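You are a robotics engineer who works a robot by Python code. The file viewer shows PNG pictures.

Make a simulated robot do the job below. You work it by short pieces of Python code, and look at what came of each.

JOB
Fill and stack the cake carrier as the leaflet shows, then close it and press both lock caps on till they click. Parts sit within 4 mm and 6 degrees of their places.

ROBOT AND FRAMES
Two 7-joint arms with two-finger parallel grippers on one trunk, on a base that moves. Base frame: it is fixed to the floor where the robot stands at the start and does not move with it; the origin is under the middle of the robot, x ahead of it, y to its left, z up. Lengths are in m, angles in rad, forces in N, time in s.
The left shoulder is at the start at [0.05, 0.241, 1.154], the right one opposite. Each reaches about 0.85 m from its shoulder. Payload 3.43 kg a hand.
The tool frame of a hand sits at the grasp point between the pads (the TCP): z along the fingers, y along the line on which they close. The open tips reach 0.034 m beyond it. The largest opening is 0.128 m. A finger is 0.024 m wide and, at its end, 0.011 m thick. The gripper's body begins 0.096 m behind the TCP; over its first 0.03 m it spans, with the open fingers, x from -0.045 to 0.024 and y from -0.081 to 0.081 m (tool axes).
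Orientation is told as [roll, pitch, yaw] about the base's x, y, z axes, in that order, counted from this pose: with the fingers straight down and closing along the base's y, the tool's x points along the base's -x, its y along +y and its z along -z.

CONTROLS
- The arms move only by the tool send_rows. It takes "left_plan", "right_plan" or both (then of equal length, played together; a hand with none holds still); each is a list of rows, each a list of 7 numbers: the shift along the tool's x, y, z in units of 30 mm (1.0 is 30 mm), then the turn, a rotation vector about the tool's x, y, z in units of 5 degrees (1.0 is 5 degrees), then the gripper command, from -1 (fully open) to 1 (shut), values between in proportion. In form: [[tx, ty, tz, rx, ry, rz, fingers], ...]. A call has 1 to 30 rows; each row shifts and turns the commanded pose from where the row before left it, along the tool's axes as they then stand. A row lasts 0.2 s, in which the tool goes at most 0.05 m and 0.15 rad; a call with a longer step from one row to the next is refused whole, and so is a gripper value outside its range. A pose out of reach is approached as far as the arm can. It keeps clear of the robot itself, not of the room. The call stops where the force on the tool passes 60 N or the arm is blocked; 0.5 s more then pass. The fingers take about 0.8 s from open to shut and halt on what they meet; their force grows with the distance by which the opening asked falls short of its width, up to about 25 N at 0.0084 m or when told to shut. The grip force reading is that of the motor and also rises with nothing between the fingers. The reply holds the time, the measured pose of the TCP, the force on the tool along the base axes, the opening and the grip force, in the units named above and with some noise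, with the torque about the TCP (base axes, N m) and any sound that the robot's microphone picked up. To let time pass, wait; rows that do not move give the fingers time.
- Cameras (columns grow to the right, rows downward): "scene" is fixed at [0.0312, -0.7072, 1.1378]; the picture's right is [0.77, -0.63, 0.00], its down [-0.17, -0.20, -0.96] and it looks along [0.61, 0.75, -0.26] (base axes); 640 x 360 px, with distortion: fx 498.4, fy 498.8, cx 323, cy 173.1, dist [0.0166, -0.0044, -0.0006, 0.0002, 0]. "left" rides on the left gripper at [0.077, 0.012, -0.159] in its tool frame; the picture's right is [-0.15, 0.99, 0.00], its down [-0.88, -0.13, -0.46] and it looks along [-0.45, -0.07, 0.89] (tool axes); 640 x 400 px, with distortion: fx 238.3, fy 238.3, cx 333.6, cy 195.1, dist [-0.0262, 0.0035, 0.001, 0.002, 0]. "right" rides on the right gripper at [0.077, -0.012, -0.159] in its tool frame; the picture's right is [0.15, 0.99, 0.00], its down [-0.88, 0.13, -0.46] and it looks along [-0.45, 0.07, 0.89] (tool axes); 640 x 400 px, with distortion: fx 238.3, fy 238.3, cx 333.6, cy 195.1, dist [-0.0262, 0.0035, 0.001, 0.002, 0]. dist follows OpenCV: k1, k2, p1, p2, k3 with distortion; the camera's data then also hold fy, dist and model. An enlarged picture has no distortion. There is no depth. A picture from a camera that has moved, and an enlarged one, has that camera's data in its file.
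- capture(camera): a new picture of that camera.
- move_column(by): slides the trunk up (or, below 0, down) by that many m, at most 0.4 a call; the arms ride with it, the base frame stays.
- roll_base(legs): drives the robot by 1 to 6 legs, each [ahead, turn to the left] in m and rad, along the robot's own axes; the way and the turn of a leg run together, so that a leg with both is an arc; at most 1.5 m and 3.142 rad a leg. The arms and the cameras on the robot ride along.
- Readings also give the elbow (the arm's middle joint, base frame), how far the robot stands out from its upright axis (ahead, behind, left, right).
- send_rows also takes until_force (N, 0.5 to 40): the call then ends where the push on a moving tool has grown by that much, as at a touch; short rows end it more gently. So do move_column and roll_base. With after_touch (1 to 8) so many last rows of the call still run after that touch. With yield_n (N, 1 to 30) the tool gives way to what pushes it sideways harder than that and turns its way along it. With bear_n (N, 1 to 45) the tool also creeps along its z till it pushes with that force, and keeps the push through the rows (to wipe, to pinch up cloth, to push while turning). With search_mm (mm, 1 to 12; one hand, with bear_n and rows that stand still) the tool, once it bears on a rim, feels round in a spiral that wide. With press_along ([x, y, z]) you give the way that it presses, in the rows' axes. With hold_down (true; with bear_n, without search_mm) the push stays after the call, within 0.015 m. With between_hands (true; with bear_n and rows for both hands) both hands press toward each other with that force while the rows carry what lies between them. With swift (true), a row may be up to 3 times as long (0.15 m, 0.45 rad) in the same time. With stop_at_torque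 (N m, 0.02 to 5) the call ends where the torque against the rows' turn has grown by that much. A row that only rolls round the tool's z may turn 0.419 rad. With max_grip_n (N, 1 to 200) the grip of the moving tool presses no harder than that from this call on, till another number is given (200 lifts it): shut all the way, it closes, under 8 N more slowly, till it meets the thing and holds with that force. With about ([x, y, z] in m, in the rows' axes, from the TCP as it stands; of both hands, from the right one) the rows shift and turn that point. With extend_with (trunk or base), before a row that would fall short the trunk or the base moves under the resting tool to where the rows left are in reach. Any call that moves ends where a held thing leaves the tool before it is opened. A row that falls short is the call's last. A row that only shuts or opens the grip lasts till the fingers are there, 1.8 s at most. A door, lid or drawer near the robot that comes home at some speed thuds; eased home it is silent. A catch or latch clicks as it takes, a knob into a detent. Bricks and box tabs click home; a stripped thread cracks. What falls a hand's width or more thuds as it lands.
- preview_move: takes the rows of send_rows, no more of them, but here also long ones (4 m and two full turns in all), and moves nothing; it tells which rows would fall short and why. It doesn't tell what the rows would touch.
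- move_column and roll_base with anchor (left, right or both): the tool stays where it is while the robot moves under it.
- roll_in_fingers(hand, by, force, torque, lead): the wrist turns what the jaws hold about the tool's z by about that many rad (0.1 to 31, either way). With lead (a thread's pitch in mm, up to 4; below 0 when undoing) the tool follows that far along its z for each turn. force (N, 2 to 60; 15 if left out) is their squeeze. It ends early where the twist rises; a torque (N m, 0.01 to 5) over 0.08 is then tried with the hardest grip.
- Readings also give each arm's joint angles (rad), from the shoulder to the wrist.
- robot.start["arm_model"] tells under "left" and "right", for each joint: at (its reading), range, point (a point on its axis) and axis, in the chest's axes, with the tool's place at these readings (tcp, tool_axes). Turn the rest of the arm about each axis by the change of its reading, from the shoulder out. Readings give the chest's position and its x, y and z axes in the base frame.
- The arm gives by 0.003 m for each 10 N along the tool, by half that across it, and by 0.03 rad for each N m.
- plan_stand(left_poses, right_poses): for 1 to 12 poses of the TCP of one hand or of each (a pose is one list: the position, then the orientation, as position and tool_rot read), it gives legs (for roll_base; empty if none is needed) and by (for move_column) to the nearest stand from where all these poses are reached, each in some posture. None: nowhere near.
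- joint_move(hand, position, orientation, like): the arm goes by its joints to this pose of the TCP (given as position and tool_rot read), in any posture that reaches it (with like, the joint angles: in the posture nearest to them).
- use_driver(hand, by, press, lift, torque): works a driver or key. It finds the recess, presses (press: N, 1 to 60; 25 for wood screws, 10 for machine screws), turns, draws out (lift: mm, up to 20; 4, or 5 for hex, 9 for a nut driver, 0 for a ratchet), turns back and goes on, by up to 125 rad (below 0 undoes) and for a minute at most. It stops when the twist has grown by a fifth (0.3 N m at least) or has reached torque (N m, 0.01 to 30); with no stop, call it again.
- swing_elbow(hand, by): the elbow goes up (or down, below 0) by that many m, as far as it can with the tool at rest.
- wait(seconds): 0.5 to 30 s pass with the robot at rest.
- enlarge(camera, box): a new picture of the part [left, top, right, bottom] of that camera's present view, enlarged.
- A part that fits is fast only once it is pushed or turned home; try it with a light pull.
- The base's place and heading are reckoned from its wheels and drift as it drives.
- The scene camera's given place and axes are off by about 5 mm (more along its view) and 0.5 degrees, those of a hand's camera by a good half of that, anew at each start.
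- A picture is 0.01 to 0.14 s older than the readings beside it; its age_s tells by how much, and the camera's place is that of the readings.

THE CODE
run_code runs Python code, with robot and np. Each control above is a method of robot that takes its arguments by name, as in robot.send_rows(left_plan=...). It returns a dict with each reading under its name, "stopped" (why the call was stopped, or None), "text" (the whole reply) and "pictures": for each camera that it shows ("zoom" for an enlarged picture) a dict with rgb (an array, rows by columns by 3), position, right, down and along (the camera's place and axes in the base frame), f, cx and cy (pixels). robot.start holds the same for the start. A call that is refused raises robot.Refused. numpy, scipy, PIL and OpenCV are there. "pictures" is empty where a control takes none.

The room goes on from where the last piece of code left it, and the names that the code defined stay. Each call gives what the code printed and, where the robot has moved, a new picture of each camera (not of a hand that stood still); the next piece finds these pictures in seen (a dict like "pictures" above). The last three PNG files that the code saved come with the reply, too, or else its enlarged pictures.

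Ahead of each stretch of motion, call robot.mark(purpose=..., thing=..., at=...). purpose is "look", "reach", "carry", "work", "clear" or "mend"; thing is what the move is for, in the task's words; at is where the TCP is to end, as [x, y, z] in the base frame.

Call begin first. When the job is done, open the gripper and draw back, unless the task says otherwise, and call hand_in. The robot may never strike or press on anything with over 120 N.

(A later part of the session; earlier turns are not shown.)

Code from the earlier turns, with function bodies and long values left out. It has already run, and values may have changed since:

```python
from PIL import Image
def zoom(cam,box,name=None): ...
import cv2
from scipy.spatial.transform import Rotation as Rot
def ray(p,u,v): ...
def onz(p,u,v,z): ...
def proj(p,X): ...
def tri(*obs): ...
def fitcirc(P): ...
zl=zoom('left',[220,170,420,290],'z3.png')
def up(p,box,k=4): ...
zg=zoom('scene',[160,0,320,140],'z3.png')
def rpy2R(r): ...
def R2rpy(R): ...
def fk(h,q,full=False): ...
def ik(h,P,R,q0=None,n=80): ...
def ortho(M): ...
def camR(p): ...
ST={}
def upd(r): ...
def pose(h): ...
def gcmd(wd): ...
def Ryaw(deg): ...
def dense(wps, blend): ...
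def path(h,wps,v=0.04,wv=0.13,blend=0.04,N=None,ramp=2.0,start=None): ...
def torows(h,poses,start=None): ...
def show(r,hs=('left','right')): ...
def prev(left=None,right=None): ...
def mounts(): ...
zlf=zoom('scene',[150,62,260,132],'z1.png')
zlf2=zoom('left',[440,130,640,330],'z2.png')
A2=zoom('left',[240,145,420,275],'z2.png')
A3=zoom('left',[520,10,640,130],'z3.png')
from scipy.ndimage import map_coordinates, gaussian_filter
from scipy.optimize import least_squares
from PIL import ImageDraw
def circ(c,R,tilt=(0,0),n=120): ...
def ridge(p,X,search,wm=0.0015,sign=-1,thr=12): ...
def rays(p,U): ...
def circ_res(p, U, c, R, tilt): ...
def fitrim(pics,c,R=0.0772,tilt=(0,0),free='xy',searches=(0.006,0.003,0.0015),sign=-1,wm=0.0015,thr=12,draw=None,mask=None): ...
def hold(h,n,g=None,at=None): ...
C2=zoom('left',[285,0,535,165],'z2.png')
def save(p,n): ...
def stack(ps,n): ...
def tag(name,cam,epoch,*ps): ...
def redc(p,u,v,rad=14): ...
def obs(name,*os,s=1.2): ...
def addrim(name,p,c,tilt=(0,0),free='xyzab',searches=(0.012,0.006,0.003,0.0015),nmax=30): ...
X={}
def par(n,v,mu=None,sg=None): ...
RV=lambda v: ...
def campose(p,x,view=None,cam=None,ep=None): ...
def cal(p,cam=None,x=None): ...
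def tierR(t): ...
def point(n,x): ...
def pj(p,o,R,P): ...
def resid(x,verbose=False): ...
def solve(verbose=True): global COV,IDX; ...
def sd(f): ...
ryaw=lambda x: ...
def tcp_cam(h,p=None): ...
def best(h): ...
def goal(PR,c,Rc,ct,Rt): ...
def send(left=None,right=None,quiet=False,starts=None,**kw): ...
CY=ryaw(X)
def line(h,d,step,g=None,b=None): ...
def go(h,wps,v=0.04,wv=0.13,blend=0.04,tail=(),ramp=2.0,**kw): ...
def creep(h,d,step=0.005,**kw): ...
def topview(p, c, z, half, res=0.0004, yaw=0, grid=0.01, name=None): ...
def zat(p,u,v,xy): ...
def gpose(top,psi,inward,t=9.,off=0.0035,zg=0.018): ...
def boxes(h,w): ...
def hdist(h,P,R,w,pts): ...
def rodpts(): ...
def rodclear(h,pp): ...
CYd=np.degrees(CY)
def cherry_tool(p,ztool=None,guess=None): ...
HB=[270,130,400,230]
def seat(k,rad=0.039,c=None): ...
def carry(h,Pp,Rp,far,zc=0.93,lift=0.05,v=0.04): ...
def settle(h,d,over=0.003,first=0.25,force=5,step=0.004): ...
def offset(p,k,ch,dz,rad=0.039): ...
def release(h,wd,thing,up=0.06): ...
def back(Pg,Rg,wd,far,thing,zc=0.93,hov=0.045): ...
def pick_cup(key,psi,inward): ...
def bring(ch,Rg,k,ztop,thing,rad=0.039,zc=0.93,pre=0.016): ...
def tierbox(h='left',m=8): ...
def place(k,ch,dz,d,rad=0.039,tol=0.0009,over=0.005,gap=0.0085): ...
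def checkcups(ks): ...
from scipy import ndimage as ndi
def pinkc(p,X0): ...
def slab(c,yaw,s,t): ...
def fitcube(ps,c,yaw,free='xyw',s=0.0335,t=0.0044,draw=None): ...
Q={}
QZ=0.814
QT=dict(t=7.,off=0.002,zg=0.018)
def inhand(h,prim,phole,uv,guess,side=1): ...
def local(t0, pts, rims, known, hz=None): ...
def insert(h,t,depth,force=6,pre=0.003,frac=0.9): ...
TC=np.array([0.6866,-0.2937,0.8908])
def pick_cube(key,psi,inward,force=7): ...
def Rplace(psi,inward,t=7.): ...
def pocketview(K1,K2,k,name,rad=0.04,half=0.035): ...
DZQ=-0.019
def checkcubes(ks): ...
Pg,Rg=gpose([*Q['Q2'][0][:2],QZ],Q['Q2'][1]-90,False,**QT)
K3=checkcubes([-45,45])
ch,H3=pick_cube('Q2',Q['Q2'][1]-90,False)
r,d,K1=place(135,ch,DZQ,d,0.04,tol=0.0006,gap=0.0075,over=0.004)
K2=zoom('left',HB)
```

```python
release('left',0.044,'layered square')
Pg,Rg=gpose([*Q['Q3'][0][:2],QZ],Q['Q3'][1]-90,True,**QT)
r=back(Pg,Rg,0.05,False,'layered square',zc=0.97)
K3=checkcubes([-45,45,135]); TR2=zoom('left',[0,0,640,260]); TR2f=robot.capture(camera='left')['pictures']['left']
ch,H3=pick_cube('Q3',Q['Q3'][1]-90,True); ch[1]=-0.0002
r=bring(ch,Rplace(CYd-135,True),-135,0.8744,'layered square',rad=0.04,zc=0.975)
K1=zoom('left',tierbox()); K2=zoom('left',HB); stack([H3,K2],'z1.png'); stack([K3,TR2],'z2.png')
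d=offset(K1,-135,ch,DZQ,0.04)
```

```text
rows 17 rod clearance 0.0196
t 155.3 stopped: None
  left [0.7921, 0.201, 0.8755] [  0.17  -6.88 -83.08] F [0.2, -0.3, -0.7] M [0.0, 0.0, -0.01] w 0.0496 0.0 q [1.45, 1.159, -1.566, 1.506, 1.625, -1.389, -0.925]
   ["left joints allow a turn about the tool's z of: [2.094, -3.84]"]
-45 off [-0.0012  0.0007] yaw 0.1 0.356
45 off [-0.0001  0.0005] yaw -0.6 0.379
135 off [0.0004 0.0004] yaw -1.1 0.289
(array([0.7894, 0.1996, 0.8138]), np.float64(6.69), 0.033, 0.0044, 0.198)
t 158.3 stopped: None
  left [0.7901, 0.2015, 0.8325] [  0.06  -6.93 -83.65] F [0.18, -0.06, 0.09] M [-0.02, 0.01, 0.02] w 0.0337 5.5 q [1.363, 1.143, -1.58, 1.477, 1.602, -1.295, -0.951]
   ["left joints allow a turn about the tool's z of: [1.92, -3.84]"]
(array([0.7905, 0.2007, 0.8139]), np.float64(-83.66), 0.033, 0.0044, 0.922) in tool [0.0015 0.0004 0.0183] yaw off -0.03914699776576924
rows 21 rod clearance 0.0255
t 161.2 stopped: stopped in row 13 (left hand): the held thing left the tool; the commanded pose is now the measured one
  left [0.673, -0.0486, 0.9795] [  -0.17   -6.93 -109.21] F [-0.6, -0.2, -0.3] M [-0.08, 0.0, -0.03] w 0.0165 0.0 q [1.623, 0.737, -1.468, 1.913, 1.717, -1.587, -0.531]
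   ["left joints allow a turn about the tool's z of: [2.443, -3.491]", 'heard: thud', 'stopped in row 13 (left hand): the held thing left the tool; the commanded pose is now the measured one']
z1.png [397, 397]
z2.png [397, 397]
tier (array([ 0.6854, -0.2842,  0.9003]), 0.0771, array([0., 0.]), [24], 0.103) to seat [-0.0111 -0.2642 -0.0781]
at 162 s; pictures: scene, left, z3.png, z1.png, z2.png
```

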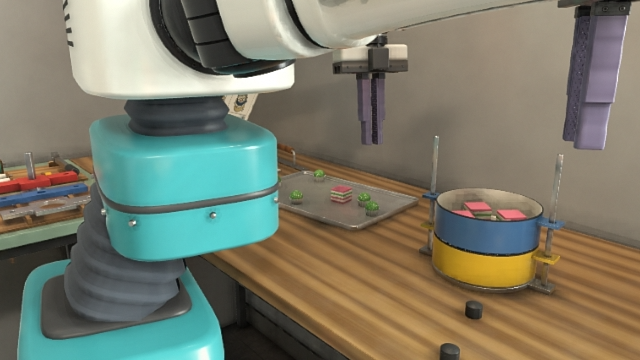

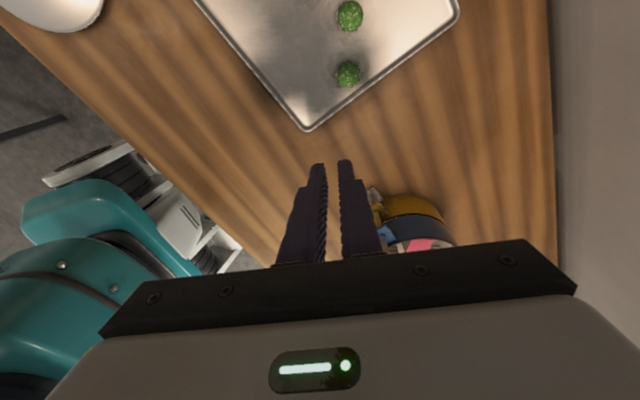

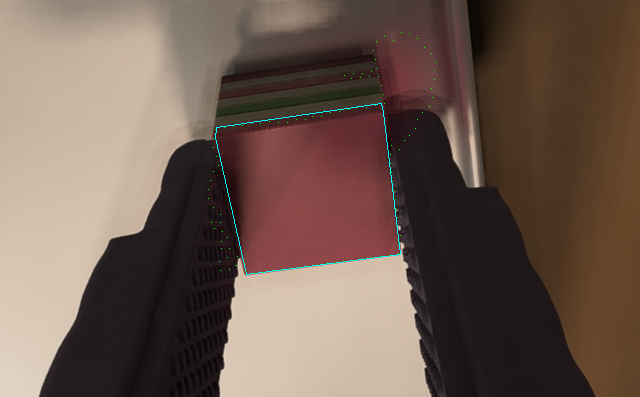

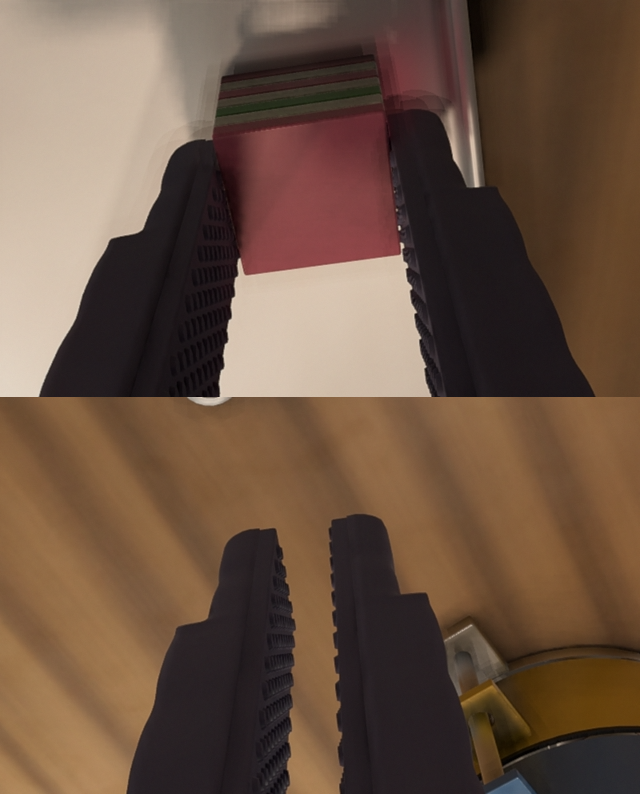

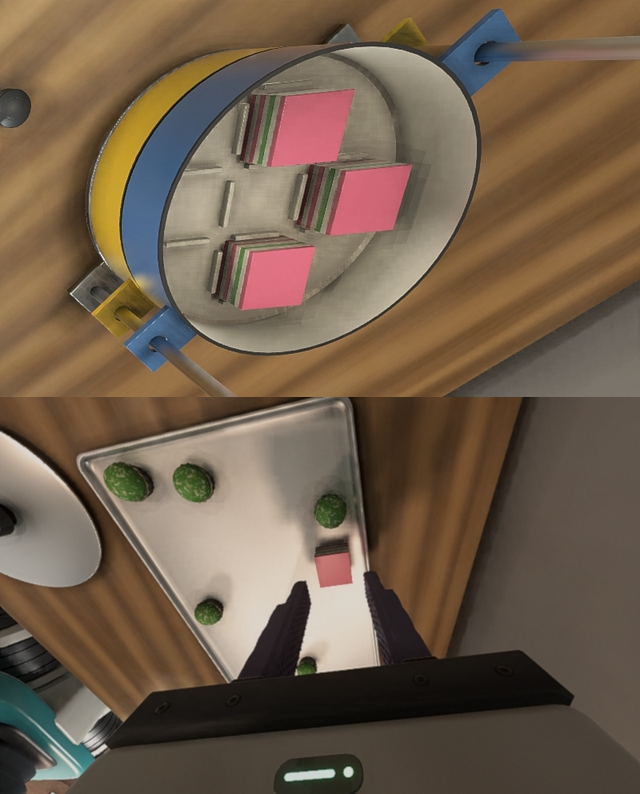

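```python
a1=zoom('scene',[305,170,385,215]); a2=zoom('scene',[275,160,395,228]); stack([a1,a2],'z1.png')
print(r['text'])
```

```text
z1.png [358, 358]
time: 161.2
left_position: [0.673, -0.0486, 0.9795]
left_tool_rot: [-0.003, -0.121, -1.906]
left_wrist_force: [-0.6, -0.2, -0.3]
left_moment: [-0.08, 0.0, -0.03]
left_grip_width: 0.0165
left_gripper_force: 0.0
left_joint angles: [1.623, 0.737, -1.468, 1.913, 1.717, -1.587, -0.531]
left_elbow: [0.6056, 0.2651, 1.1781]
right_position: [0.5308, -0.4863, 1.071]
right_tool_rot: [0.0, -0.003, -0.875]
right_wrist_force: [0.7, 1.2, 0.1]
right_moment: [-0.09, 0.0, -0.01]
right_grip_width: 0.0294
right_gripper_force: 0.0
right_joint angles: [1.834, 1.218, -1.372, 2.054, -1.272, 1.916, -1.557]
right_elbow: [0.3032, -0.6537, 1.1995]
left joints allow a turn about the tool's z of: [2.443, -3.491]
trunk travel left (down, up): [-0.332, 0.069]
robot x, y, heading: [0.2375, -0.1094, -0.189]
stands out: [0.489, 0.28, 0.497, 0.589]
chest position: [0.2367, -0.1057, 1.1628]
chest axes: [[0.9821, -0.1883, 0.0004], [0.1883, 0.9821, -0.0014], [-0.0002, 0.0015, 1.0]]
heard: thud
stopped in row 13 (left hand): the held thing left the tool; the commanded pose is now the measured one
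at 162 s; pictures: z1.png
```

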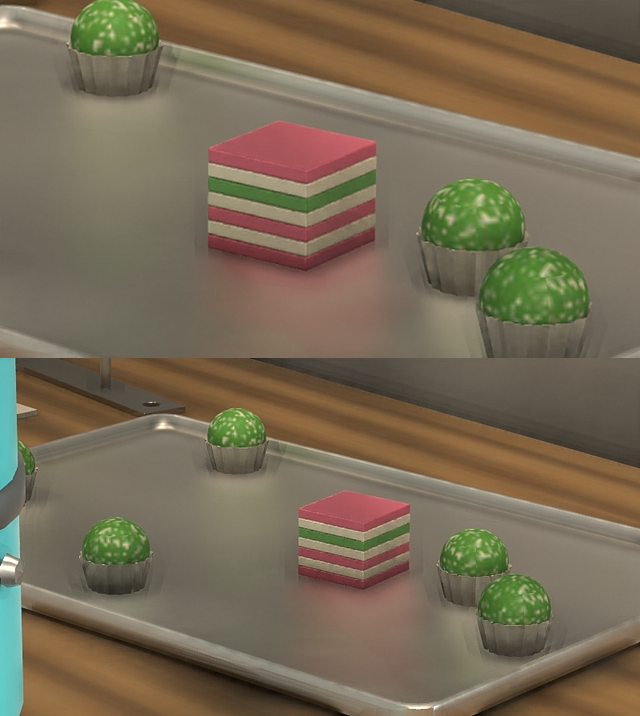

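```python
qs=cal(a1,'scene'); Pq=np.array([onz(qs,u,v,QZ) for u,v in[(208,150),(305,171),(377,142),(282,121)]]); print(Pq,Pq.mean(0))
f=fitcube([qs],Pq.mean(0),np.radians(10),s=0.034); print(f)
Q['Q3']=f
Pg,Rg=gpose([*f[0][:2],QZ],f[1]-90,True,**QT)
robot.mark(purpose='mend',thing='layered square',at=list(map(float,Pg)))
r=go('left',[(Pg+[0,0,0.12],Rg,gcmd(0.054)),(Pg+[0,0,0.045],Rg)],blend=0.05)
p=zoom('left',[230,90,440,240]); q=cal(p,'left'); print(fitcube([q],np.r_[f[0][:2],QZ],np.radians(f[1]),s=0.033,draw='z1.png'))
```

```text
[[0.7041 0.1023 0.814 ]
 [0.7123 0.0711 0.814 ]
 [0.7452 0.0785 0.814 ]
 [0.7378 0.1102 0.814 ]] [0.7249 0.0905 0.814 ]
(array([0.727 , 0.0936, 0.814 ]), np.float64(13.96), 0.034, 0.0044, 0.547)
t 163.8 stopped: None
  left [0.7292, 0.0966, 0.8769] [  0.06  -7.22 -76.15] F [-0.7, -0.6, 0.8] M [-0.04, 0.01, 0.01] w 0.0534 0.1 q [1.443, 1.119, -1.55, 1.873, 1.538, -1.381, -0.389]
   ["left joints allow a turn about the tool's z of: [2.618, -3.316]"]
(array([0.7279, 0.0963, 0.814 ]), np.float64(13.58), 0.033, 0.0044, 0.171)
at 164 s; pictures: scene, left, z1.png
```

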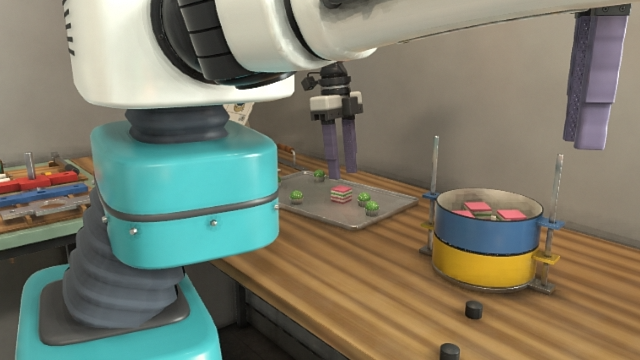

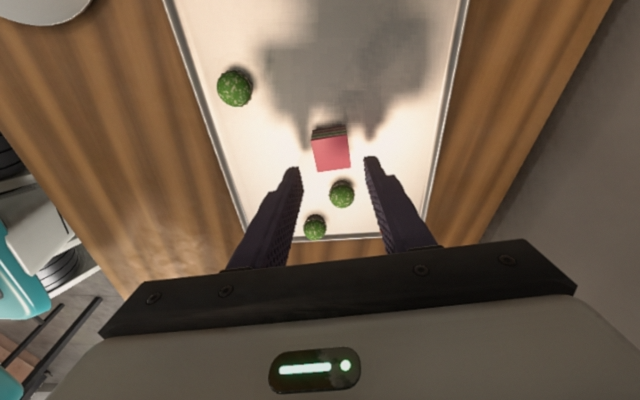

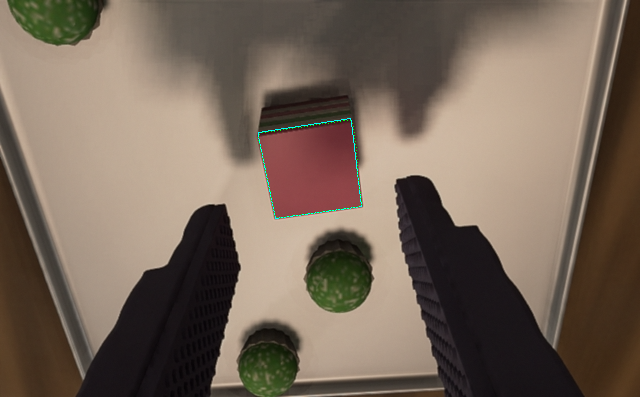

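```python
Q['Q3']=fitcube([q],np.r_[f[0][:2],QZ],np.radians(f[1]),s=0.033); QT=dict(t=7.,off=0.002,zg=0.015)
def carry(h,Pp,Rp,far,zc=0.93,lift=0.06,v=0.032):
    b=best(h); e1=np.array([np.cos(CY),np.sin(CY),0])
    via=np.r_[X['rodL'][:2],zc]+e1*(0.075 if far else -0.075)
    pre=np.r_[via[0],via[1]+0.06,zc]
    wps=[(b[0]+[0,0,lift],b[1]),(pre,Rp),(via,Rp),(np.r_[Pp[:2],zc],Rp),(Pp,Rp)]
    pp=path(h,wps,start=b,blend=[0.04,0.03,0.03,0.03],v=v,ramp=3); print('rows',len(pp),'rod clearance',rodclear(h,pp)); return pp,b
ch,H3=pick_cube('Q3',Q['Q3'][1]-90,True,force=13); ch[1]=-0.0002
r=bring(ch,Rplace(CYd-135,True),-135,0.8744,'layered square',rad=0.04,zc=0.975)
K1=zoom('left',tierbox()); K2=zoom('left',HB); stack([H3,K2],'z1.png'); save(K1,'z2.png')
d=offset(K1,-135,ch,DZQ,0.04)
```

```text
(array([0.7279, 0.0963, 0.8139]), np.float64(13.46), 0.033, 0.0044, 0.17)
t 166.4 stopped: None
  left [0.7279, 0.0937, 0.8295] [  0.11  -6.88 -76.49] F [0.05, -0.02, -0.18] M [-0.02, 0.0, 0.01] w 0.0334 11.2 q [1.351, 1.093, -1.583, 1.847, 1.459, -1.286, -0.389]
   ["left joints allow a turn about the tool's z of: [2.618, -3.316]"]
(array([0.727 , 0.0962, 0.8128]), np.float64(-77.1), 0.033, 0.0044, 0.278) in tool [ 0.0055 -0.0001  0.0137] yaw off -0.5467539331074676
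rows 22 rod clearance 0.0197
t 171.1 stopped: None
  left [0.6616, -0.3272, 0.9063] [   0.23   -7.16 -126.05] F [-0.4, -0.3, -0.3] M [-0.02, 0.02, -0.02] w 0.033 11.1 q [1.524, -0.169, -1.55, 1.066, 1.602, -1.482, -0.778]
   ["left joints allow a turn about the tool's z of: [2.094, -3.84]"]
z1.png [397, 397]
tier (array([ 0.6855, -0.2956,  0.8918]), 0.0771, array([0., 0.]), [64], 0.028) to seat [ 0.0007 -0.0032 -0.0176]
at 171 s; pictures: scene, left, z3.png, z1.png, z2.png
```

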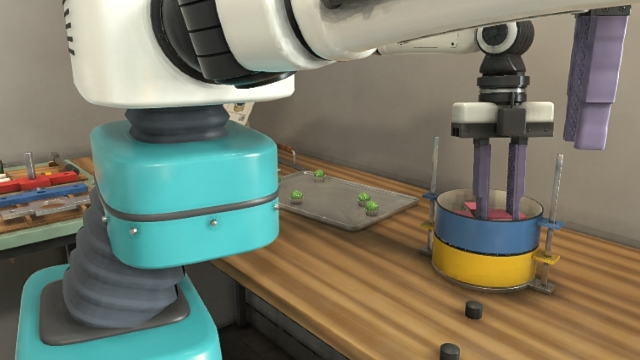

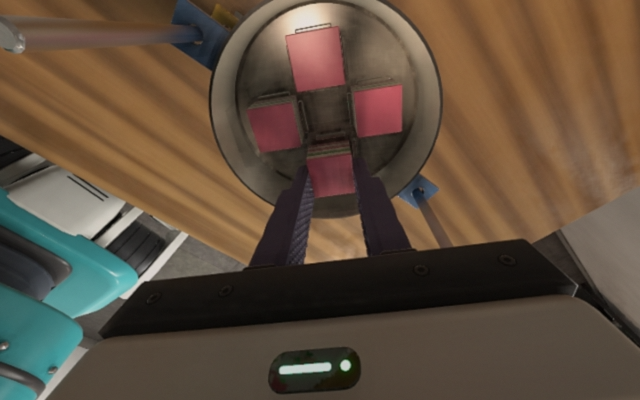

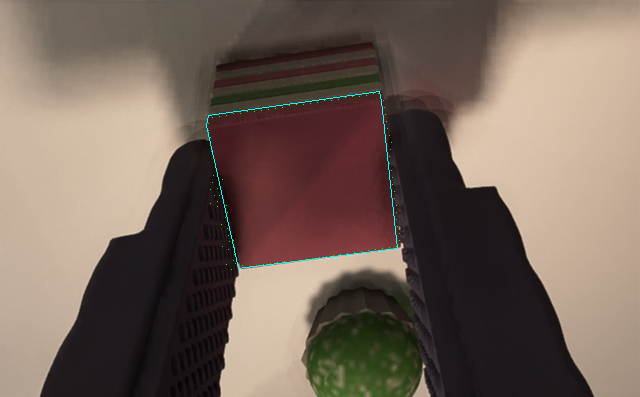

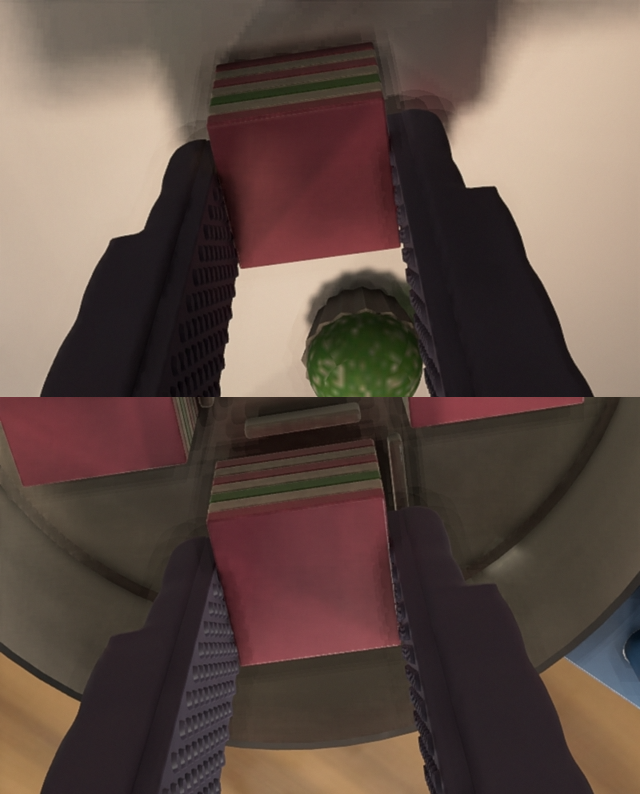

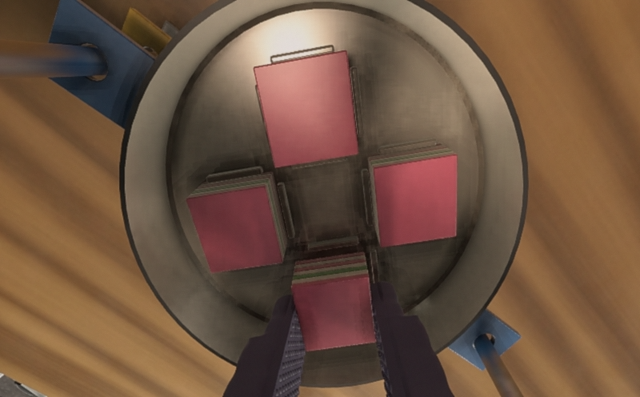

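```python
def cube_corners(p,uvs,t=-7.,s=0.0343):
    q=cal(p,'left'); P,R=tcp_cam('left',p); Rl=R@Rot.from_rotvec([0,np.radians(t),0]).as_matrix()
    if abs(Rl[2,2])<0.999: Rl=R@Rot.from_rotvec([0,np.radians(-t),0]).as_matrix()
    K=np.array([[-s/2,-s/2,0],[-s/2,s/2,0],[s/2,-s/2,0.0044],[s/2,s/2,0.0044]])
    f=lambda v:(proj(q,P+R@v+K@Rl.T)-np.array(uvs)).ravel()
    s_=least_squares(f,[0.002,0,0.016],x_scale=1e-3); return s_.x,s_.fun.round(1)
print(cube_corners(K2,[(244,274),(400,255),(214,126),(384,102)]))
print(cube_corners(K2,[(240,268),(400,248),(208,121),(384,97)]))
P,R=tcp_cam('left',K2); g=P+R@ch; f=fitcube([cal(K2,'left')],g,np.radians(-126.1),s=0.033,draw='z1.png'); print(f,R.T@(f[0]-P))
```

```text
(array([ 0.    , -0.    ,  0.0223]), array([ 1.1,  1.4,  0.9, -0.7, -0. , -0. , -1.8, -0.6]))
(array([ 0.002 , -0.0002,  0.0208]), array([ 2. ,  2.9, -0.5,  1.5,  2.3, -1.6, -3.6, -2.5]))
(array([ 0.6613, -0.3249,  0.8904]), np.float64(-126.08), 0.033, 0.0044, 0.123) [0.0055 0.0001 0.0137]
at 171 s; pictures: z1.png
```

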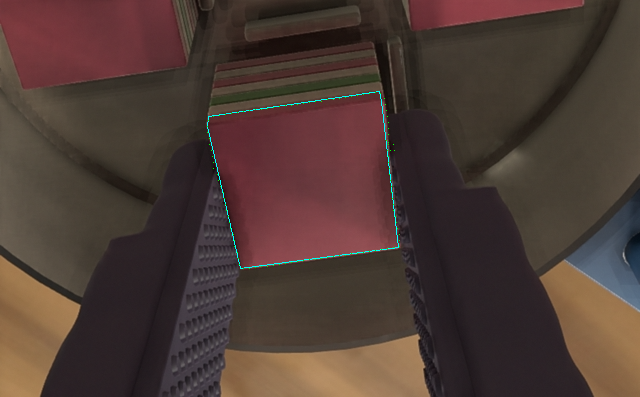

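```python
r,d,K1=place(-135,ch,DZQ,d,0.04,tol=0.0006,gap=0.0075,over=0.004)
K2=zoom('left',HB); pocketview(K1,K2,-135,'z1.png');
```

```text
tier (array([ 0.6861, -0.2945,  0.8918]), 0.0771, array([0., 0.]), [60], 0.028) to seat [-0.0003 -0.0007 -0.0068]
t 173.2 stopped: stopped in row 4 (left hand): the force on the tool changed by as much as was asked; the commanded pose now lies on the row's line, as far along as the tool got
  left [0.6621, -0.3298, 0.8895] [   0.34   -7.16 -126.05] F [-1.2, -0.2, 0.3] M [0.06, 0.02, -0.02] w 0.033 11.2 q [1.491, -0.185, -1.576, 1.035, 1.583, -1.449, -0.796]
   ["left joints allow a turn about the tool's z of: [2.094, -3.665]", "stopped in row 4 (left hand): the force on the tool changed by as much as was asked; the commanded pose now lies on the row's line, as far along as the tool got"]
moved [ 0.0001 -0.0009 -0.0057] asked [-0.0002 -0.0005 -0.0068]
tier (array([ 0.6868, -0.2945,  0.8918]), 0.0771, array([0., 0.]), [59], 0.021) to seat [-0.0006 -0.0001 -0.0012]
at 173 s; pictures: scene, left, z1.png
```

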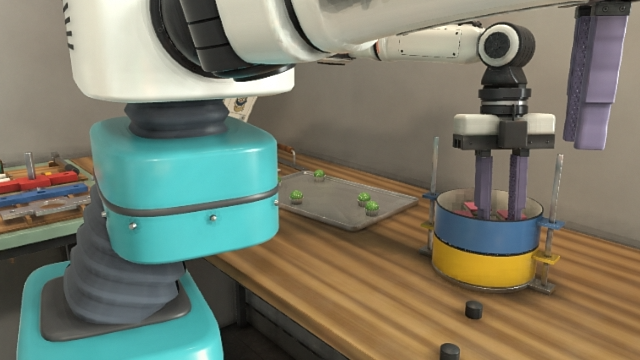

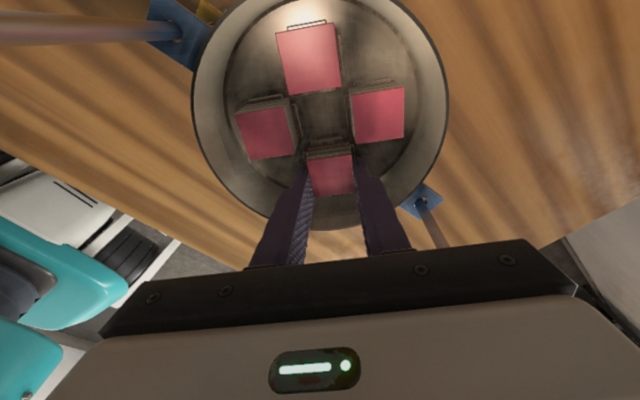

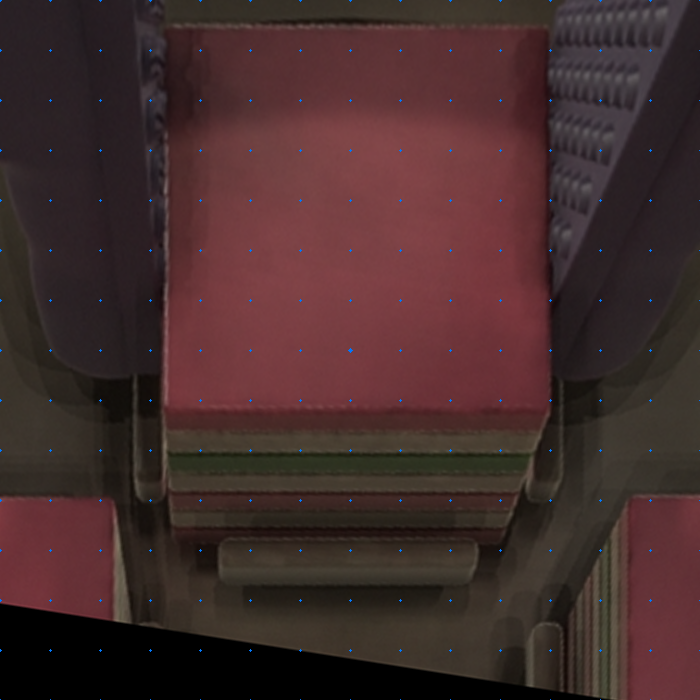

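```python
qa=cal(A3); fR=fitrim([qa],(0.475,0.665,0.8315),R=0.0771,free='xyz',searches=(0.015,0.008,0.003,0.0015)); print(fR)
hR=onz(qa,220,237,fR[0][2]-0.0066); hL=onz(qa,609,174,fR[0][2]-0.0066); yR=np.arctan2(-(hL-hR)[0],(hL-hR)[1]); print(hR,hL,np.degrees(yR))
topview(qa,fR[0],fR[0][2]-0.0418,0.08,0.00025,yR,name='z1.png')
zlf['view']='S'; zlf2['view']='L1'; zg['view']='S'
print('leaflet top left',onz(cal(zlf),237,24,1.0),onz(cal(zlf),237,24,1.02),'top right by two views')
o,d=ray(cal(zg),349,186); print([o+d*(yy-o[1])/d[1] for yy in(0.41,0.43)])
print(onz(cal(zlf2),145,44,0.785))
def greenc(p,X0,R=0.0137):
    a=gaussian_filter(p['rgb'].astype(float),(1,1,0)); m=(a[...,1]>1.08*a[...,0])&(a[...,1]>1.25*a[...,2])
    u,v=proj(p,X0)[0]; rp=p['f']*R/((np.array(X0)-p['position'])@p['along']); yy,xx=np.mgrid[:m.shape[0],:m.shape[1]]
    m&=((xx-u)**2+(yy-v)**2<(1.7*rp)**2); m=ndi.binary_closing(m,iterations=2); lab,n=ndi.label(m); m=lab==(1+np.argmax(ndi.sum(m,lab,range(1,n+1))))
    c=max(cv2.findContours(m.astype(np.uint8),cv2.RETR_EXTERNAL,cv2.CHAIN_APPROX_NONE)[0],key=len)[:,0].astype(float)
    return c[::max(1,len(c)//80)]
def fitball(ps,c,R=0.0137,free='xy',draw=None):
    x=dict(x=c[0],y=c[1],z=c[2],R=R); E=[greenc(p,np.array(c)) for p in ps]; D=[rays(p,e) for p,e in zip(ps,E)]
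    def res(v):
        y=dict(x); y.update(zip(free,v)); cc=np.array([y['x'],y['y'],y['z']])
        return np.concatenate([np.linalg.norm(np.cross(cc-p['position'],d),axis=1)-y['R'] for p,d in zip(ps,D)])*1000
    v=[x[k] for k in free]
    for fs in(1.5,0.3): v=least_squares(res,v,loss='cauchy',f_scale=fs,x_scale=0.001,diff_step=1e-5).x
    x.update(zip(free,v)); cc=np.array([x['x'],x['y'],x['z']])
    if draw:
        im=Image.fromarray(ps[0]['rgb']).copy(); dd=ImageDraw.Draw(im); [dd.point(tuple(e),fill=(255,0,0)) for e in E[0]]; u,v_=proj(ps[0],cc)[0]; dd.ellipse([u-2,v_-2,u+2,v_+2],fill=(0,255,255)); im.save(draw)
    return cc,round(x['R'],5),round(float(np.median(np.abs(res(v)))),3)
T={}
for k,xy in {'T1':(0.617,0.281),'T2':(0.671,0.278),'T3':(0.641,0.142),'T4':(0.787,0.246),'T5':(0.745,0.041),'T6':(0.717,-0.01)}.items():
    ps=[cal(A2)]+([cal(C2)] if k not in('T1','T2') else [cal(zl)])
    f=fitball(ps,[*xy,0.801],free='xyzR' if k not in('T1','T2') else 'xy'); print(k,f); T[k]=f[0]
qs=cal(a1,'scene'); print('T5 top, cup rim, bottom',zat(qs,473,178,T['T5']),zat(qs,417,237,T['T5']),zat(qs,528,237,T['T5']),zat(qs,427,282,T['T5']),zat(qs,421,225,T['T5']),zat(qs,525,225,T['T5']))
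```

```text
(array([0.4728, 0.6667, 0.8342]), 0.0771, array([0., 0.]), [99], 0.118)
[0.4742 0.5717 0.8276] [0.4712 0.7615 0.8276] 0.9166357567404897
leaflet top left [0.999  1.4536 1.    ] [0.8616 1.1463 1.02  ] top right by two views
[array([0.6981, 0.41  , 1.0466]), array([0.71  , 0.43  , 1.0449])]
[0.5868 0.3954 0.785 ]
T1 (array([0.6191, 0.2808, 0.801 ]), 0.0137, 0.44)
T2 (array([0.6732, 0.2783, 0.801 ]), 0.0137, 0.538)
T3 (array([0.641 , 0.1451, 0.8006]), np.float64(0.01301), 0.216)
T4 (array([0.7898, 0.2518, 0.8024]), np.float64(0.01263), 0.349)
T5 (array([0.7468, 0.0414, 0.7999]), np.float64(0.01272), 0.421)
T6 (array([ 0.718 , -0.0108,  0.8019]), np.float64(0.01268), 0.276)
T5 top, cup rim, bottom [0.7467 0.0415 0.8125] [0.7359 0.0516 0.7953] [0.7575 0.0308 0.7962] [0.738  0.0496 0.7825] [0.7366 0.0509 0.7988] [0.7569 0.0314 0.7996]
at 173 s; pictures: z1.png
```

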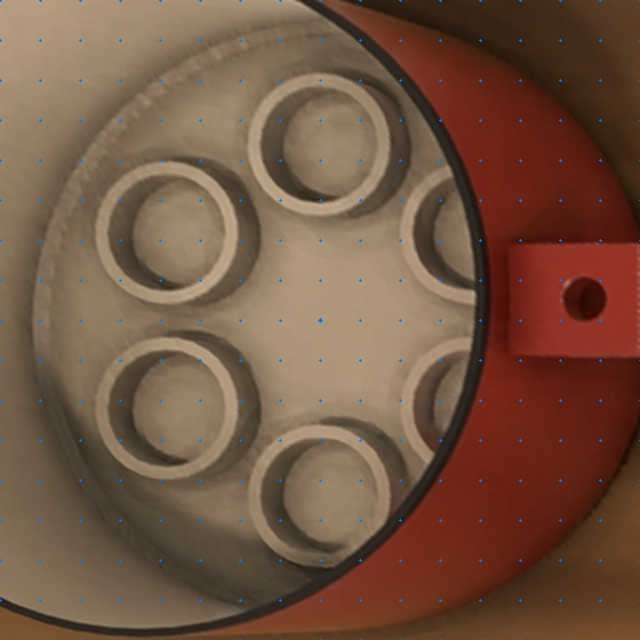

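```python
def leafpts():
    out=[]
    for y in np.linspace(0.395,0.78,16):
        x0=0.587-0.07*(y-0.395)
        for s in np.linspace(0,1,14): out+= [[x0+0.12*s,y+0.01*s,0.78+0.27*s],[x0+0.19-0.07*s,y+0.02,0.78+0.24*s]]
    return np.array(out)
def leafclear(h,pp): return round(min(hdist(h,p,r_,(1-g)*0.064,leafpts()).min() for p,r_,g in pp),4)
release('left',0.044,'layered square')
PR=np.array([fR[0][0]-0.0767,fR[0][1]-0.0012,0.831]); RR=Ryaw(np.degrees(yR)-90)
b=best('left'); e1=np.array([np.cos(CY),np.sin(CY),0])
pp=path('left',[(np.r_[b[0][:2],0.97],b[1]),(np.r_[X['rodL'][:2],0.97]-0.075*e1,b[1]),((0.60,0.16,0.95),Ryaw(-100),gcmd(0.03)),((0.43,0.45,0.94),RR),(PR+[0,0,0.10],RR),(PR+[0,0,0.06],RR)],start=b,blend=[0.02,0.06,0.12,0.1,0.03],v=0.045)
print(len(pp),rodclear('left',pp),leafclear('left',pp)); prev(left=pp)
```

```text
27 0.0278 0.1227
27 rows: every row is in reach
at 175 s; pictures: scene, left
```

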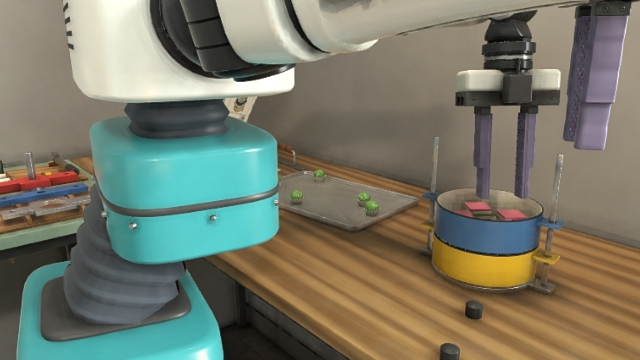

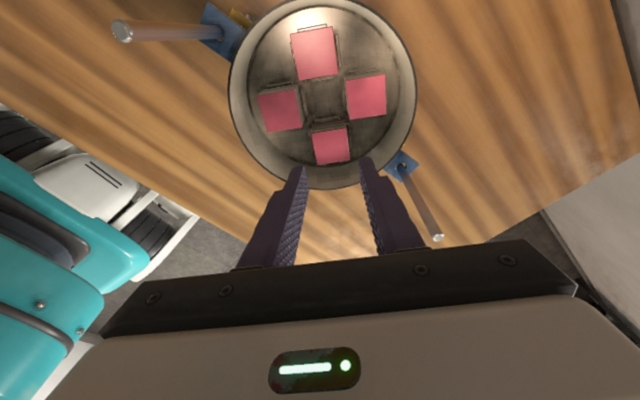

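```python
V1=zoom('left',[100,0,460,250]); V2=zoom('left',[95,10,175,60]); V3=zoom('left',[390,195,470,245]); V1['tcp']=(tcp_cam('left'),pose('left'))
q=cal(V1,'left'); c=fitrim([q],TC,R=0.0771,free='xyz')[0]; print(c)
for k in(-45,45,135,-135):
    f=fitcube([q],np.r_[seat(k,0.04,c),c[2]-0.0172],np.radians(CYd+45),s=0.033); print(k,'off',f[0][:2]-seat(k,0.04,c),'yaw',round(f[1]-CYd-45,1),f[4])
robot.mark(purpose='reach',thing='red tier',at=list(map(float,PR)))
r=send(left=pp,starts={'left':b}); print(ST['left_elbow'])
M1=zoom('left',[290,10,560,250]); stack([V2,V3],'z1.png'); save(M1,'z2.png')
f=fitrim([cal(M1,'left')],fR[0],R=0.0771,free='xyz',searches=(0.012,0.006,0.003,0.0015)); print(f,tcp_cam('left')[0],pose('left')[0],PR)
```

```text
[ 0.6873 -0.2952  0.8921]
-45 off [-0.      0.0016] yaw 0.0 0.292
45 off [0.0008 0.0008] yaw 0.1 0.244
135 off [0.001  0.0009] yaw -0.2 0.15
-135 off [ 0.0003 -0.0001] yaw -0.0 0.274
t 180.9 stopped: None
  left [0.3983, 0.6643, 0.8986] [ -0.23   0.4  -89.21] F [0.8, -0.4, -0.4] M [0.02, 0.01, 0.01] w 0.0301 0.0 q [1.625, 2.152, -1.646, 1.051, 1.553, -1.527, -2.468]
   ["left joints allow a turn about the tool's z of: [0.524, -5.411]"]
[0.2308, 0.4123, 1.1455]
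z1.png [397, 397]
(array([0.4704, 0.667 , 0.8318]), 0.0771, array([0., 0.]), [56], 0.053) [0.3984 0.6634 0.8975] [0.3983 0.6643 0.8986] [0.3961 0.6655 0.831 ]
at 181 s; pictures: scene, left, z1.png, z2.png
```

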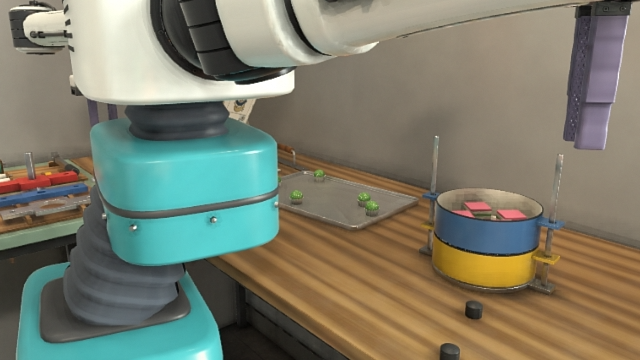

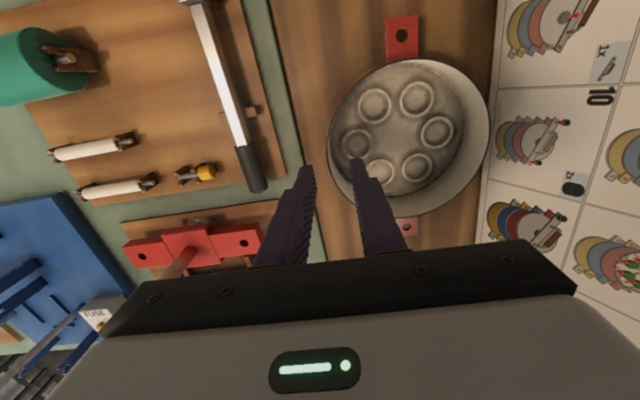

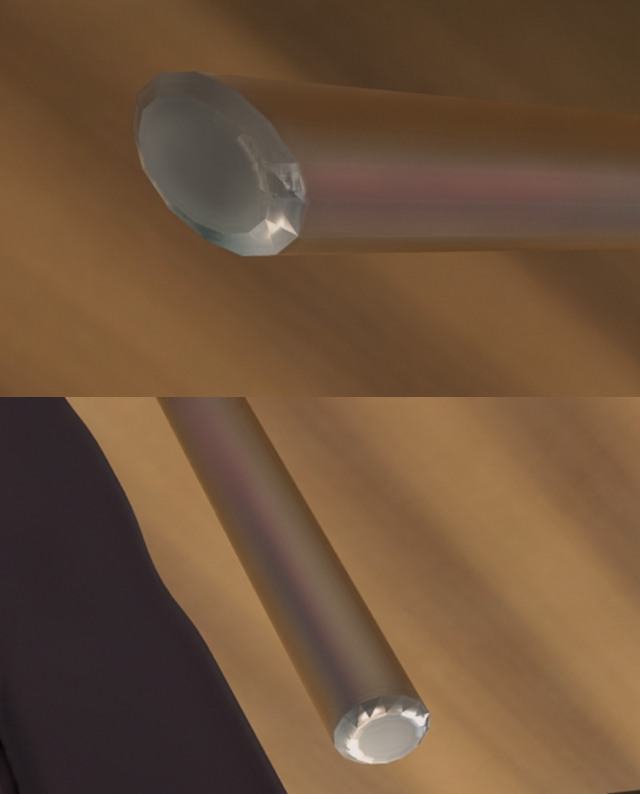

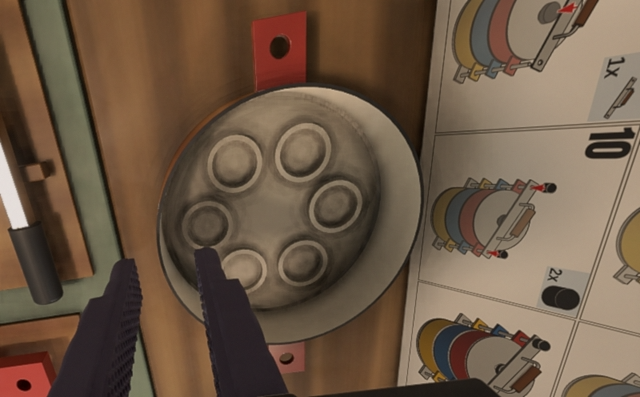

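```python
LF1=zoom('left',[490,0,640,95]); LF2=zoom('left',[475,100,625,262]); stack([LF1,LF2],'z1.png')
q=cal(M1,'left'); c=f[0]; hL=onz(q,280,47,c[2]-0.0066); hR=onz(q,287,358,c[2]-0.0066); yR=np.arctan2(-(hL-hR)[0],(hL-hR)[1]); print(hL,hR,np.degrees(yR),np.linalg.norm(hL-hR))
for a in range(0,360,60):
    an=yR+np.radians(a); g=fitrim([q],c+[0.044*np.cos(an),0.044*np.sin(an),-0.0418],R=0.0164,free='xyR',sign=1,wm=0.002,thr=4,searches=(0.002,0.001)); v=RV([0,0,-yR])@(g[0]-c); print(a,np.hypot(*v[:2]).round(4),np.degrees(np.arctan2(v[1],v[0])).round(1),g[1],g[3:])
Pc,Rc=tcp_cam('left'); b=best('left'); RR=Ryaw(np.degrees(yR)-90)
dd=np.array([c[0]-0.0767*np.cos(yR),c[1]-0.0767*np.sin(yR),c[2]-0.001])-Pc; print(dd)
r=go('left',[(b[0]+dd*[1,1,0.4],RR,gcmd(0.018)),(b[0]+dd,RR)],v=0.02,blend=0.01,quiet=True)
r=send(left=hold('left',1,1.0),max_grip_n=200)
N1=zoom('left',[290,0,590,250]); N2=zoom('left',[395,0,485,70]); stack([N1,N2],'z2.png')
```

```text
z1.png [397, 397]
[0.4688 0.7618 0.8252] [0.4724 0.5726 0.8252] 1.0999811958312162 0.18932175198870557
0 0.0439 0.2 0.01619 ([120], 0.052)
60 0.0441 60.1 0.0162 ([120], 0.047)
120 0.0442 119.9 0.01621 ([120], 0.047)
180 0.0441 179.7 0.01617 ([115], 0.067)
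240 0.0439 -120.3 0.01622 ([82], 0.062)
300 0.0438 -60.0 0.01619 ([120], 0.044)
[-0.0046  0.0021 -0.0667]
t 184.0 stopped: None
  left [0.3953, 0.6676, 0.831] [  0.06   0.06 -88.64] F [0.13, 0.1, 0.1] M [0.06, 0.02, 0.0] w 0.0023 25.2 q [1.763, 2.136, -1.888, 0.981, 1.573, -1.384, -2.499]
   ["left joints allow a turn about the tool's z of: [0.349, -5.411]"]
z2.png [397, 397]
at 184 s; pictures: scene, left, z1.png, z2.png
```

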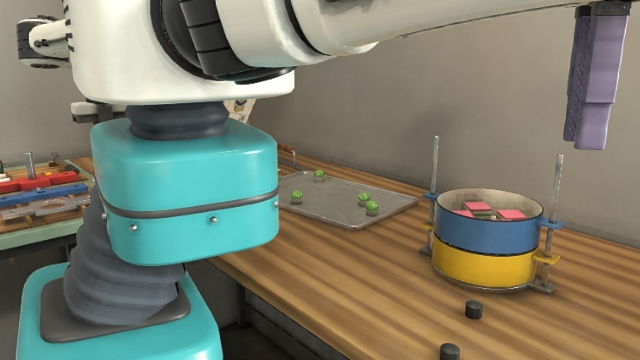

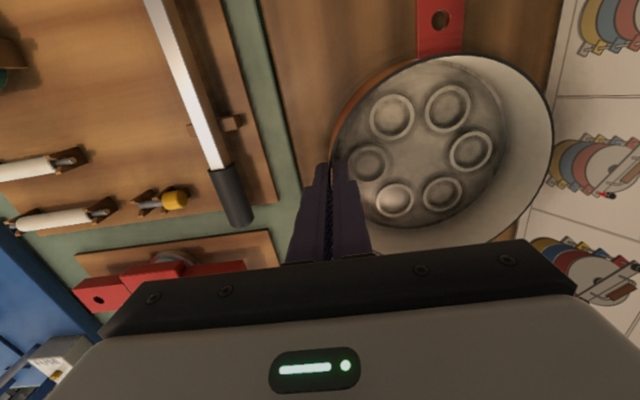

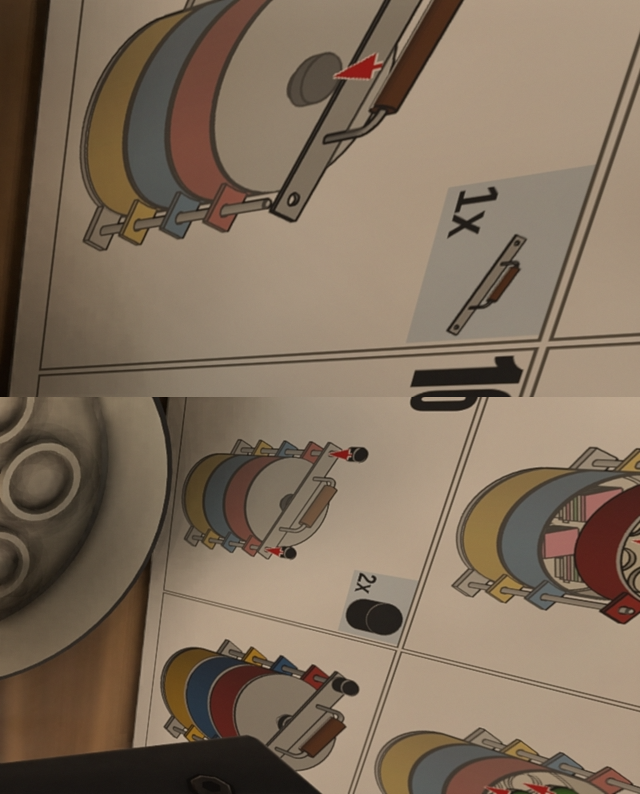

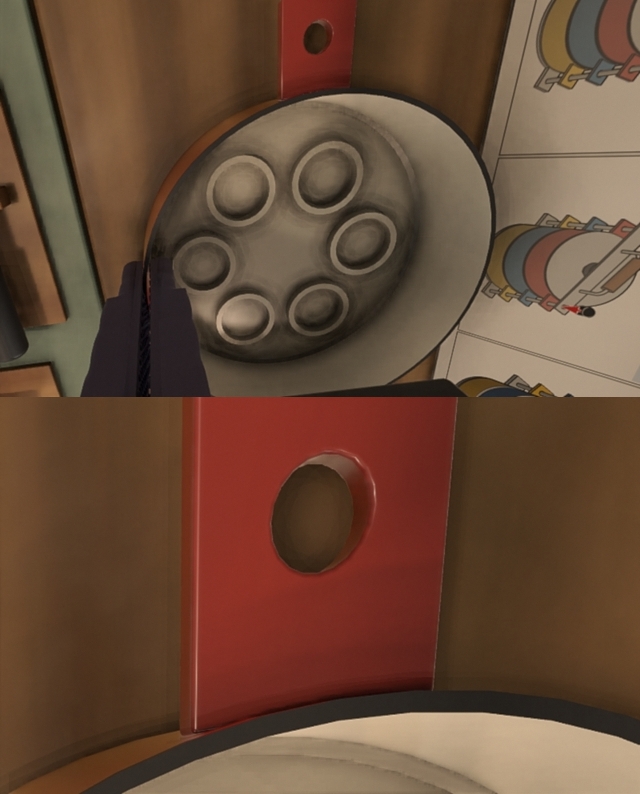

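```python
Rh=inhand('left',N1,N2,(323,116),[0.001,0.075,0.0])
print('rods in left frame',onz(cal(V2,'left'),200,163,0.9835),onz(cal(V3,'left'),386,340,0.9835),X['rodL'],X['rodR'])
robot.mark(purpose='carry',thing='red tier',at=[0.611,-0.307,0.943])
b=best('left'); r=go('left',[(b[0]+[-0.003,0,0.05],b[1]),(b[0]+[0.005,-0.04,0.10],b[1])],v=0.025,blend=0.03)
N1=zoom('left',[290,0,590,250]); N2=zoom('left',[395,0,485,70]); stack([N1,N2],'z2.png')
Rh=inhand('left',N1,N2,(323,116),[0.001,0.075,0.0])
```

```text
in hand [ 0.0003  0.0754 -0.0024] [-127.0371 -127.5039    0.0677] hole at 0.095 ([47], 0.029)
rods in left frame [ 0.6719 -0.2005  0.9835] [ 0.7006 -0.3896  0.9835] [ 0.6714 -0.2003  0.9821] [ 0.7004 -0.3878  0.9823]
t 185.7 stopped: None
  left [0.3977, 0.6271, 0.9309] [ -0.17   0.17 -88.64] F [-0.5, 0.3, -1.5] M [0.01, 0.13, 0.03] w 0.0023 25.4 q [1.552, 2.26, -1.538, 1.288, 1.573, -1.593, -2.332]
   ["left joints allow a turn about the tool's z of: [0.524, -5.236]"]
z2.png [397, 397]
in hand [ 0.0003  0.0754 -0.0023] [-127.0221 -127.5068    0.3169] hole at 0.095 ([51], 0.034)
at 186 s; pictures: scene, left, z2.png
```

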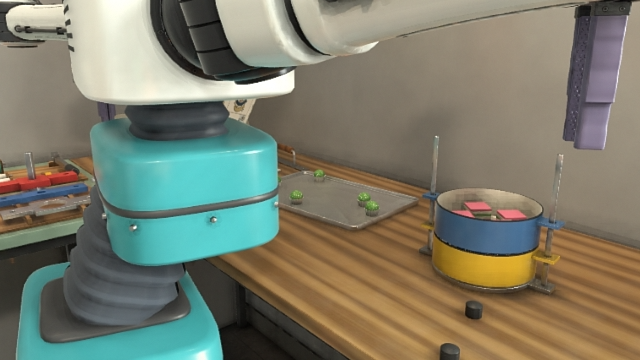

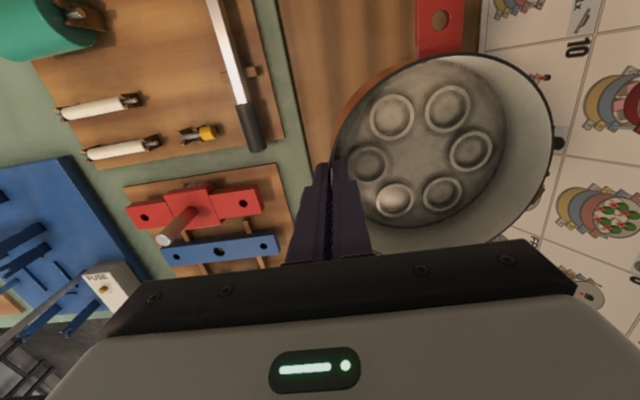

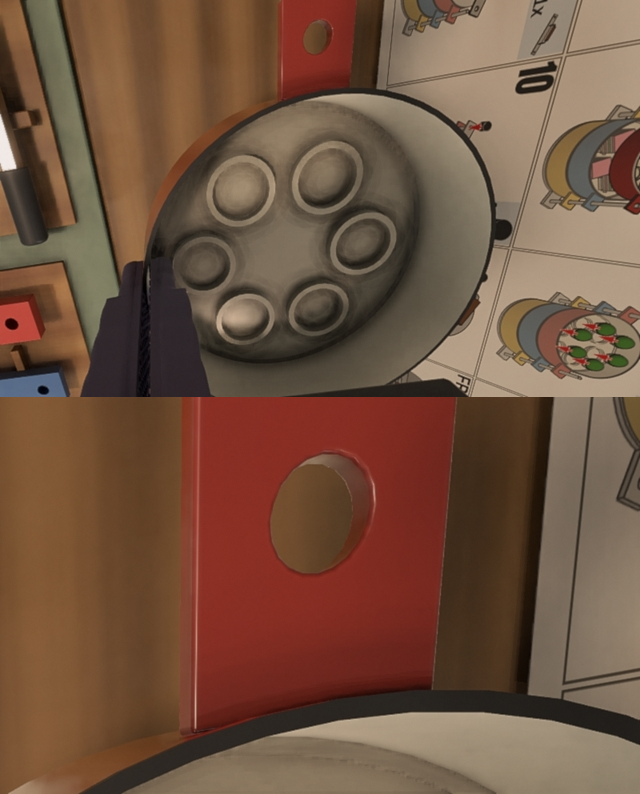

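```python
CC=0.5*(X['rodL']+X['rodR']); CY=ryaw(X)
Rt=RV([0,0,CY])@Rh[1].T; Pt=np.array([CC[0]+0.0003,CC[1]-0.001,1.0035])-Rt@Rh[0]; print(Pt,np.degrees(R2rpy(Rt)))
b=best('left')
pp=path('left',[((0.42,0.42,0.955),b[1]),((0.50,0.26,0.965),b[1]),((0.60,0.12,0.99),Rt),((0.615,-0.03,1.066),Rt),(np.r_[Pt[:2],1.066],Rt),(Pt,Rt)],start=b,blend=[0.08,0.08,0.08,0.05,0.025],v=0.042,ramp=3)
def tierpts(P,R,H):
    c=P+R@H[0]; Rw=R@H[1]; pts=[circ([0,0,z],0.0785,n=36) for z in(0,-0.026,-0.052)]+[np.array([[sx*0.013,sy*0.109,-0.011] for sx in(-1,1) for sy in(-1,1)])]
    return np.vstack(pts)@Rw.T+c
from scipy.spatial import cKDTree
kl=cKDTree(leafpts()); kr=cKDTree(rodpts())
print(len(pp),'leaflet',min(kl.query(tierpts(p,r_,Rh))[0].min() for p,r_,g in pp),'rods',[round(kr.query(tierpts(p,r_,Rh))[0].min()-0.004,3) for p,r_,g in pp][-14:]); pv=prev(left=pp)
assert 'every row' in pv['text'] and len(pp)<=30
r=send(left=pp,starts={'left':b})
D1=zoom('left',[290,0,590,250]); D2=zoom('left',[395,0,485,70])
D5=zoom('scene',[400,110,480,155]); D6=zoom('scene',[520,130,600,175]); D7=zoom('scene',[410,110,590,200]); D3=zoom('right',[450,20,640,240]); D4=zoom('right',[455,175,535,225])
stack([D2,D4],'z1.png'); stack([D5,D6],'z2.png'); save(D3,'z3.png'); print(best('left')[0]-Pt)
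```

```text
[ 0.6118 -0.3071  1.0014] [ -0.1286  -0.1568 -80.9923]
29 leaflet 0.043765158014057795 rods [np.float64(0.19), np.float64(0.157), np.float64(0.128), np.float64(0.105), np.float64(0.08), np.float64(0.046), np.float64(0.03), np.float64(0.05), np.float64(0.066), np.float64(0.04), np.float64(0.026), np.float64(0.011), np.float64(0.011), np.float64(0.011)]
29 rows: every row is in reach
t 192.0 stopped: None
  left [0.6066, -0.307, 1.0036] [ -0.06  -0.52 -81.19] F [0.2, -0.1, -2.2] M [-0.02, 0.14, -0.03] w 0.0023 24.9 q [1.765, -0.162, -1.531, 1.286, 1.751, -1.623, 0.229]
   ["left joints allow a turn about the tool's z of: [3.142, -2.793]"]
z1.png [397, 397]
z2.png [358, 358]
[-0.0057 -0.0009  0.0025]
at 192 s; pictures: scene, left, z1.png, z2.png, z3.png
```

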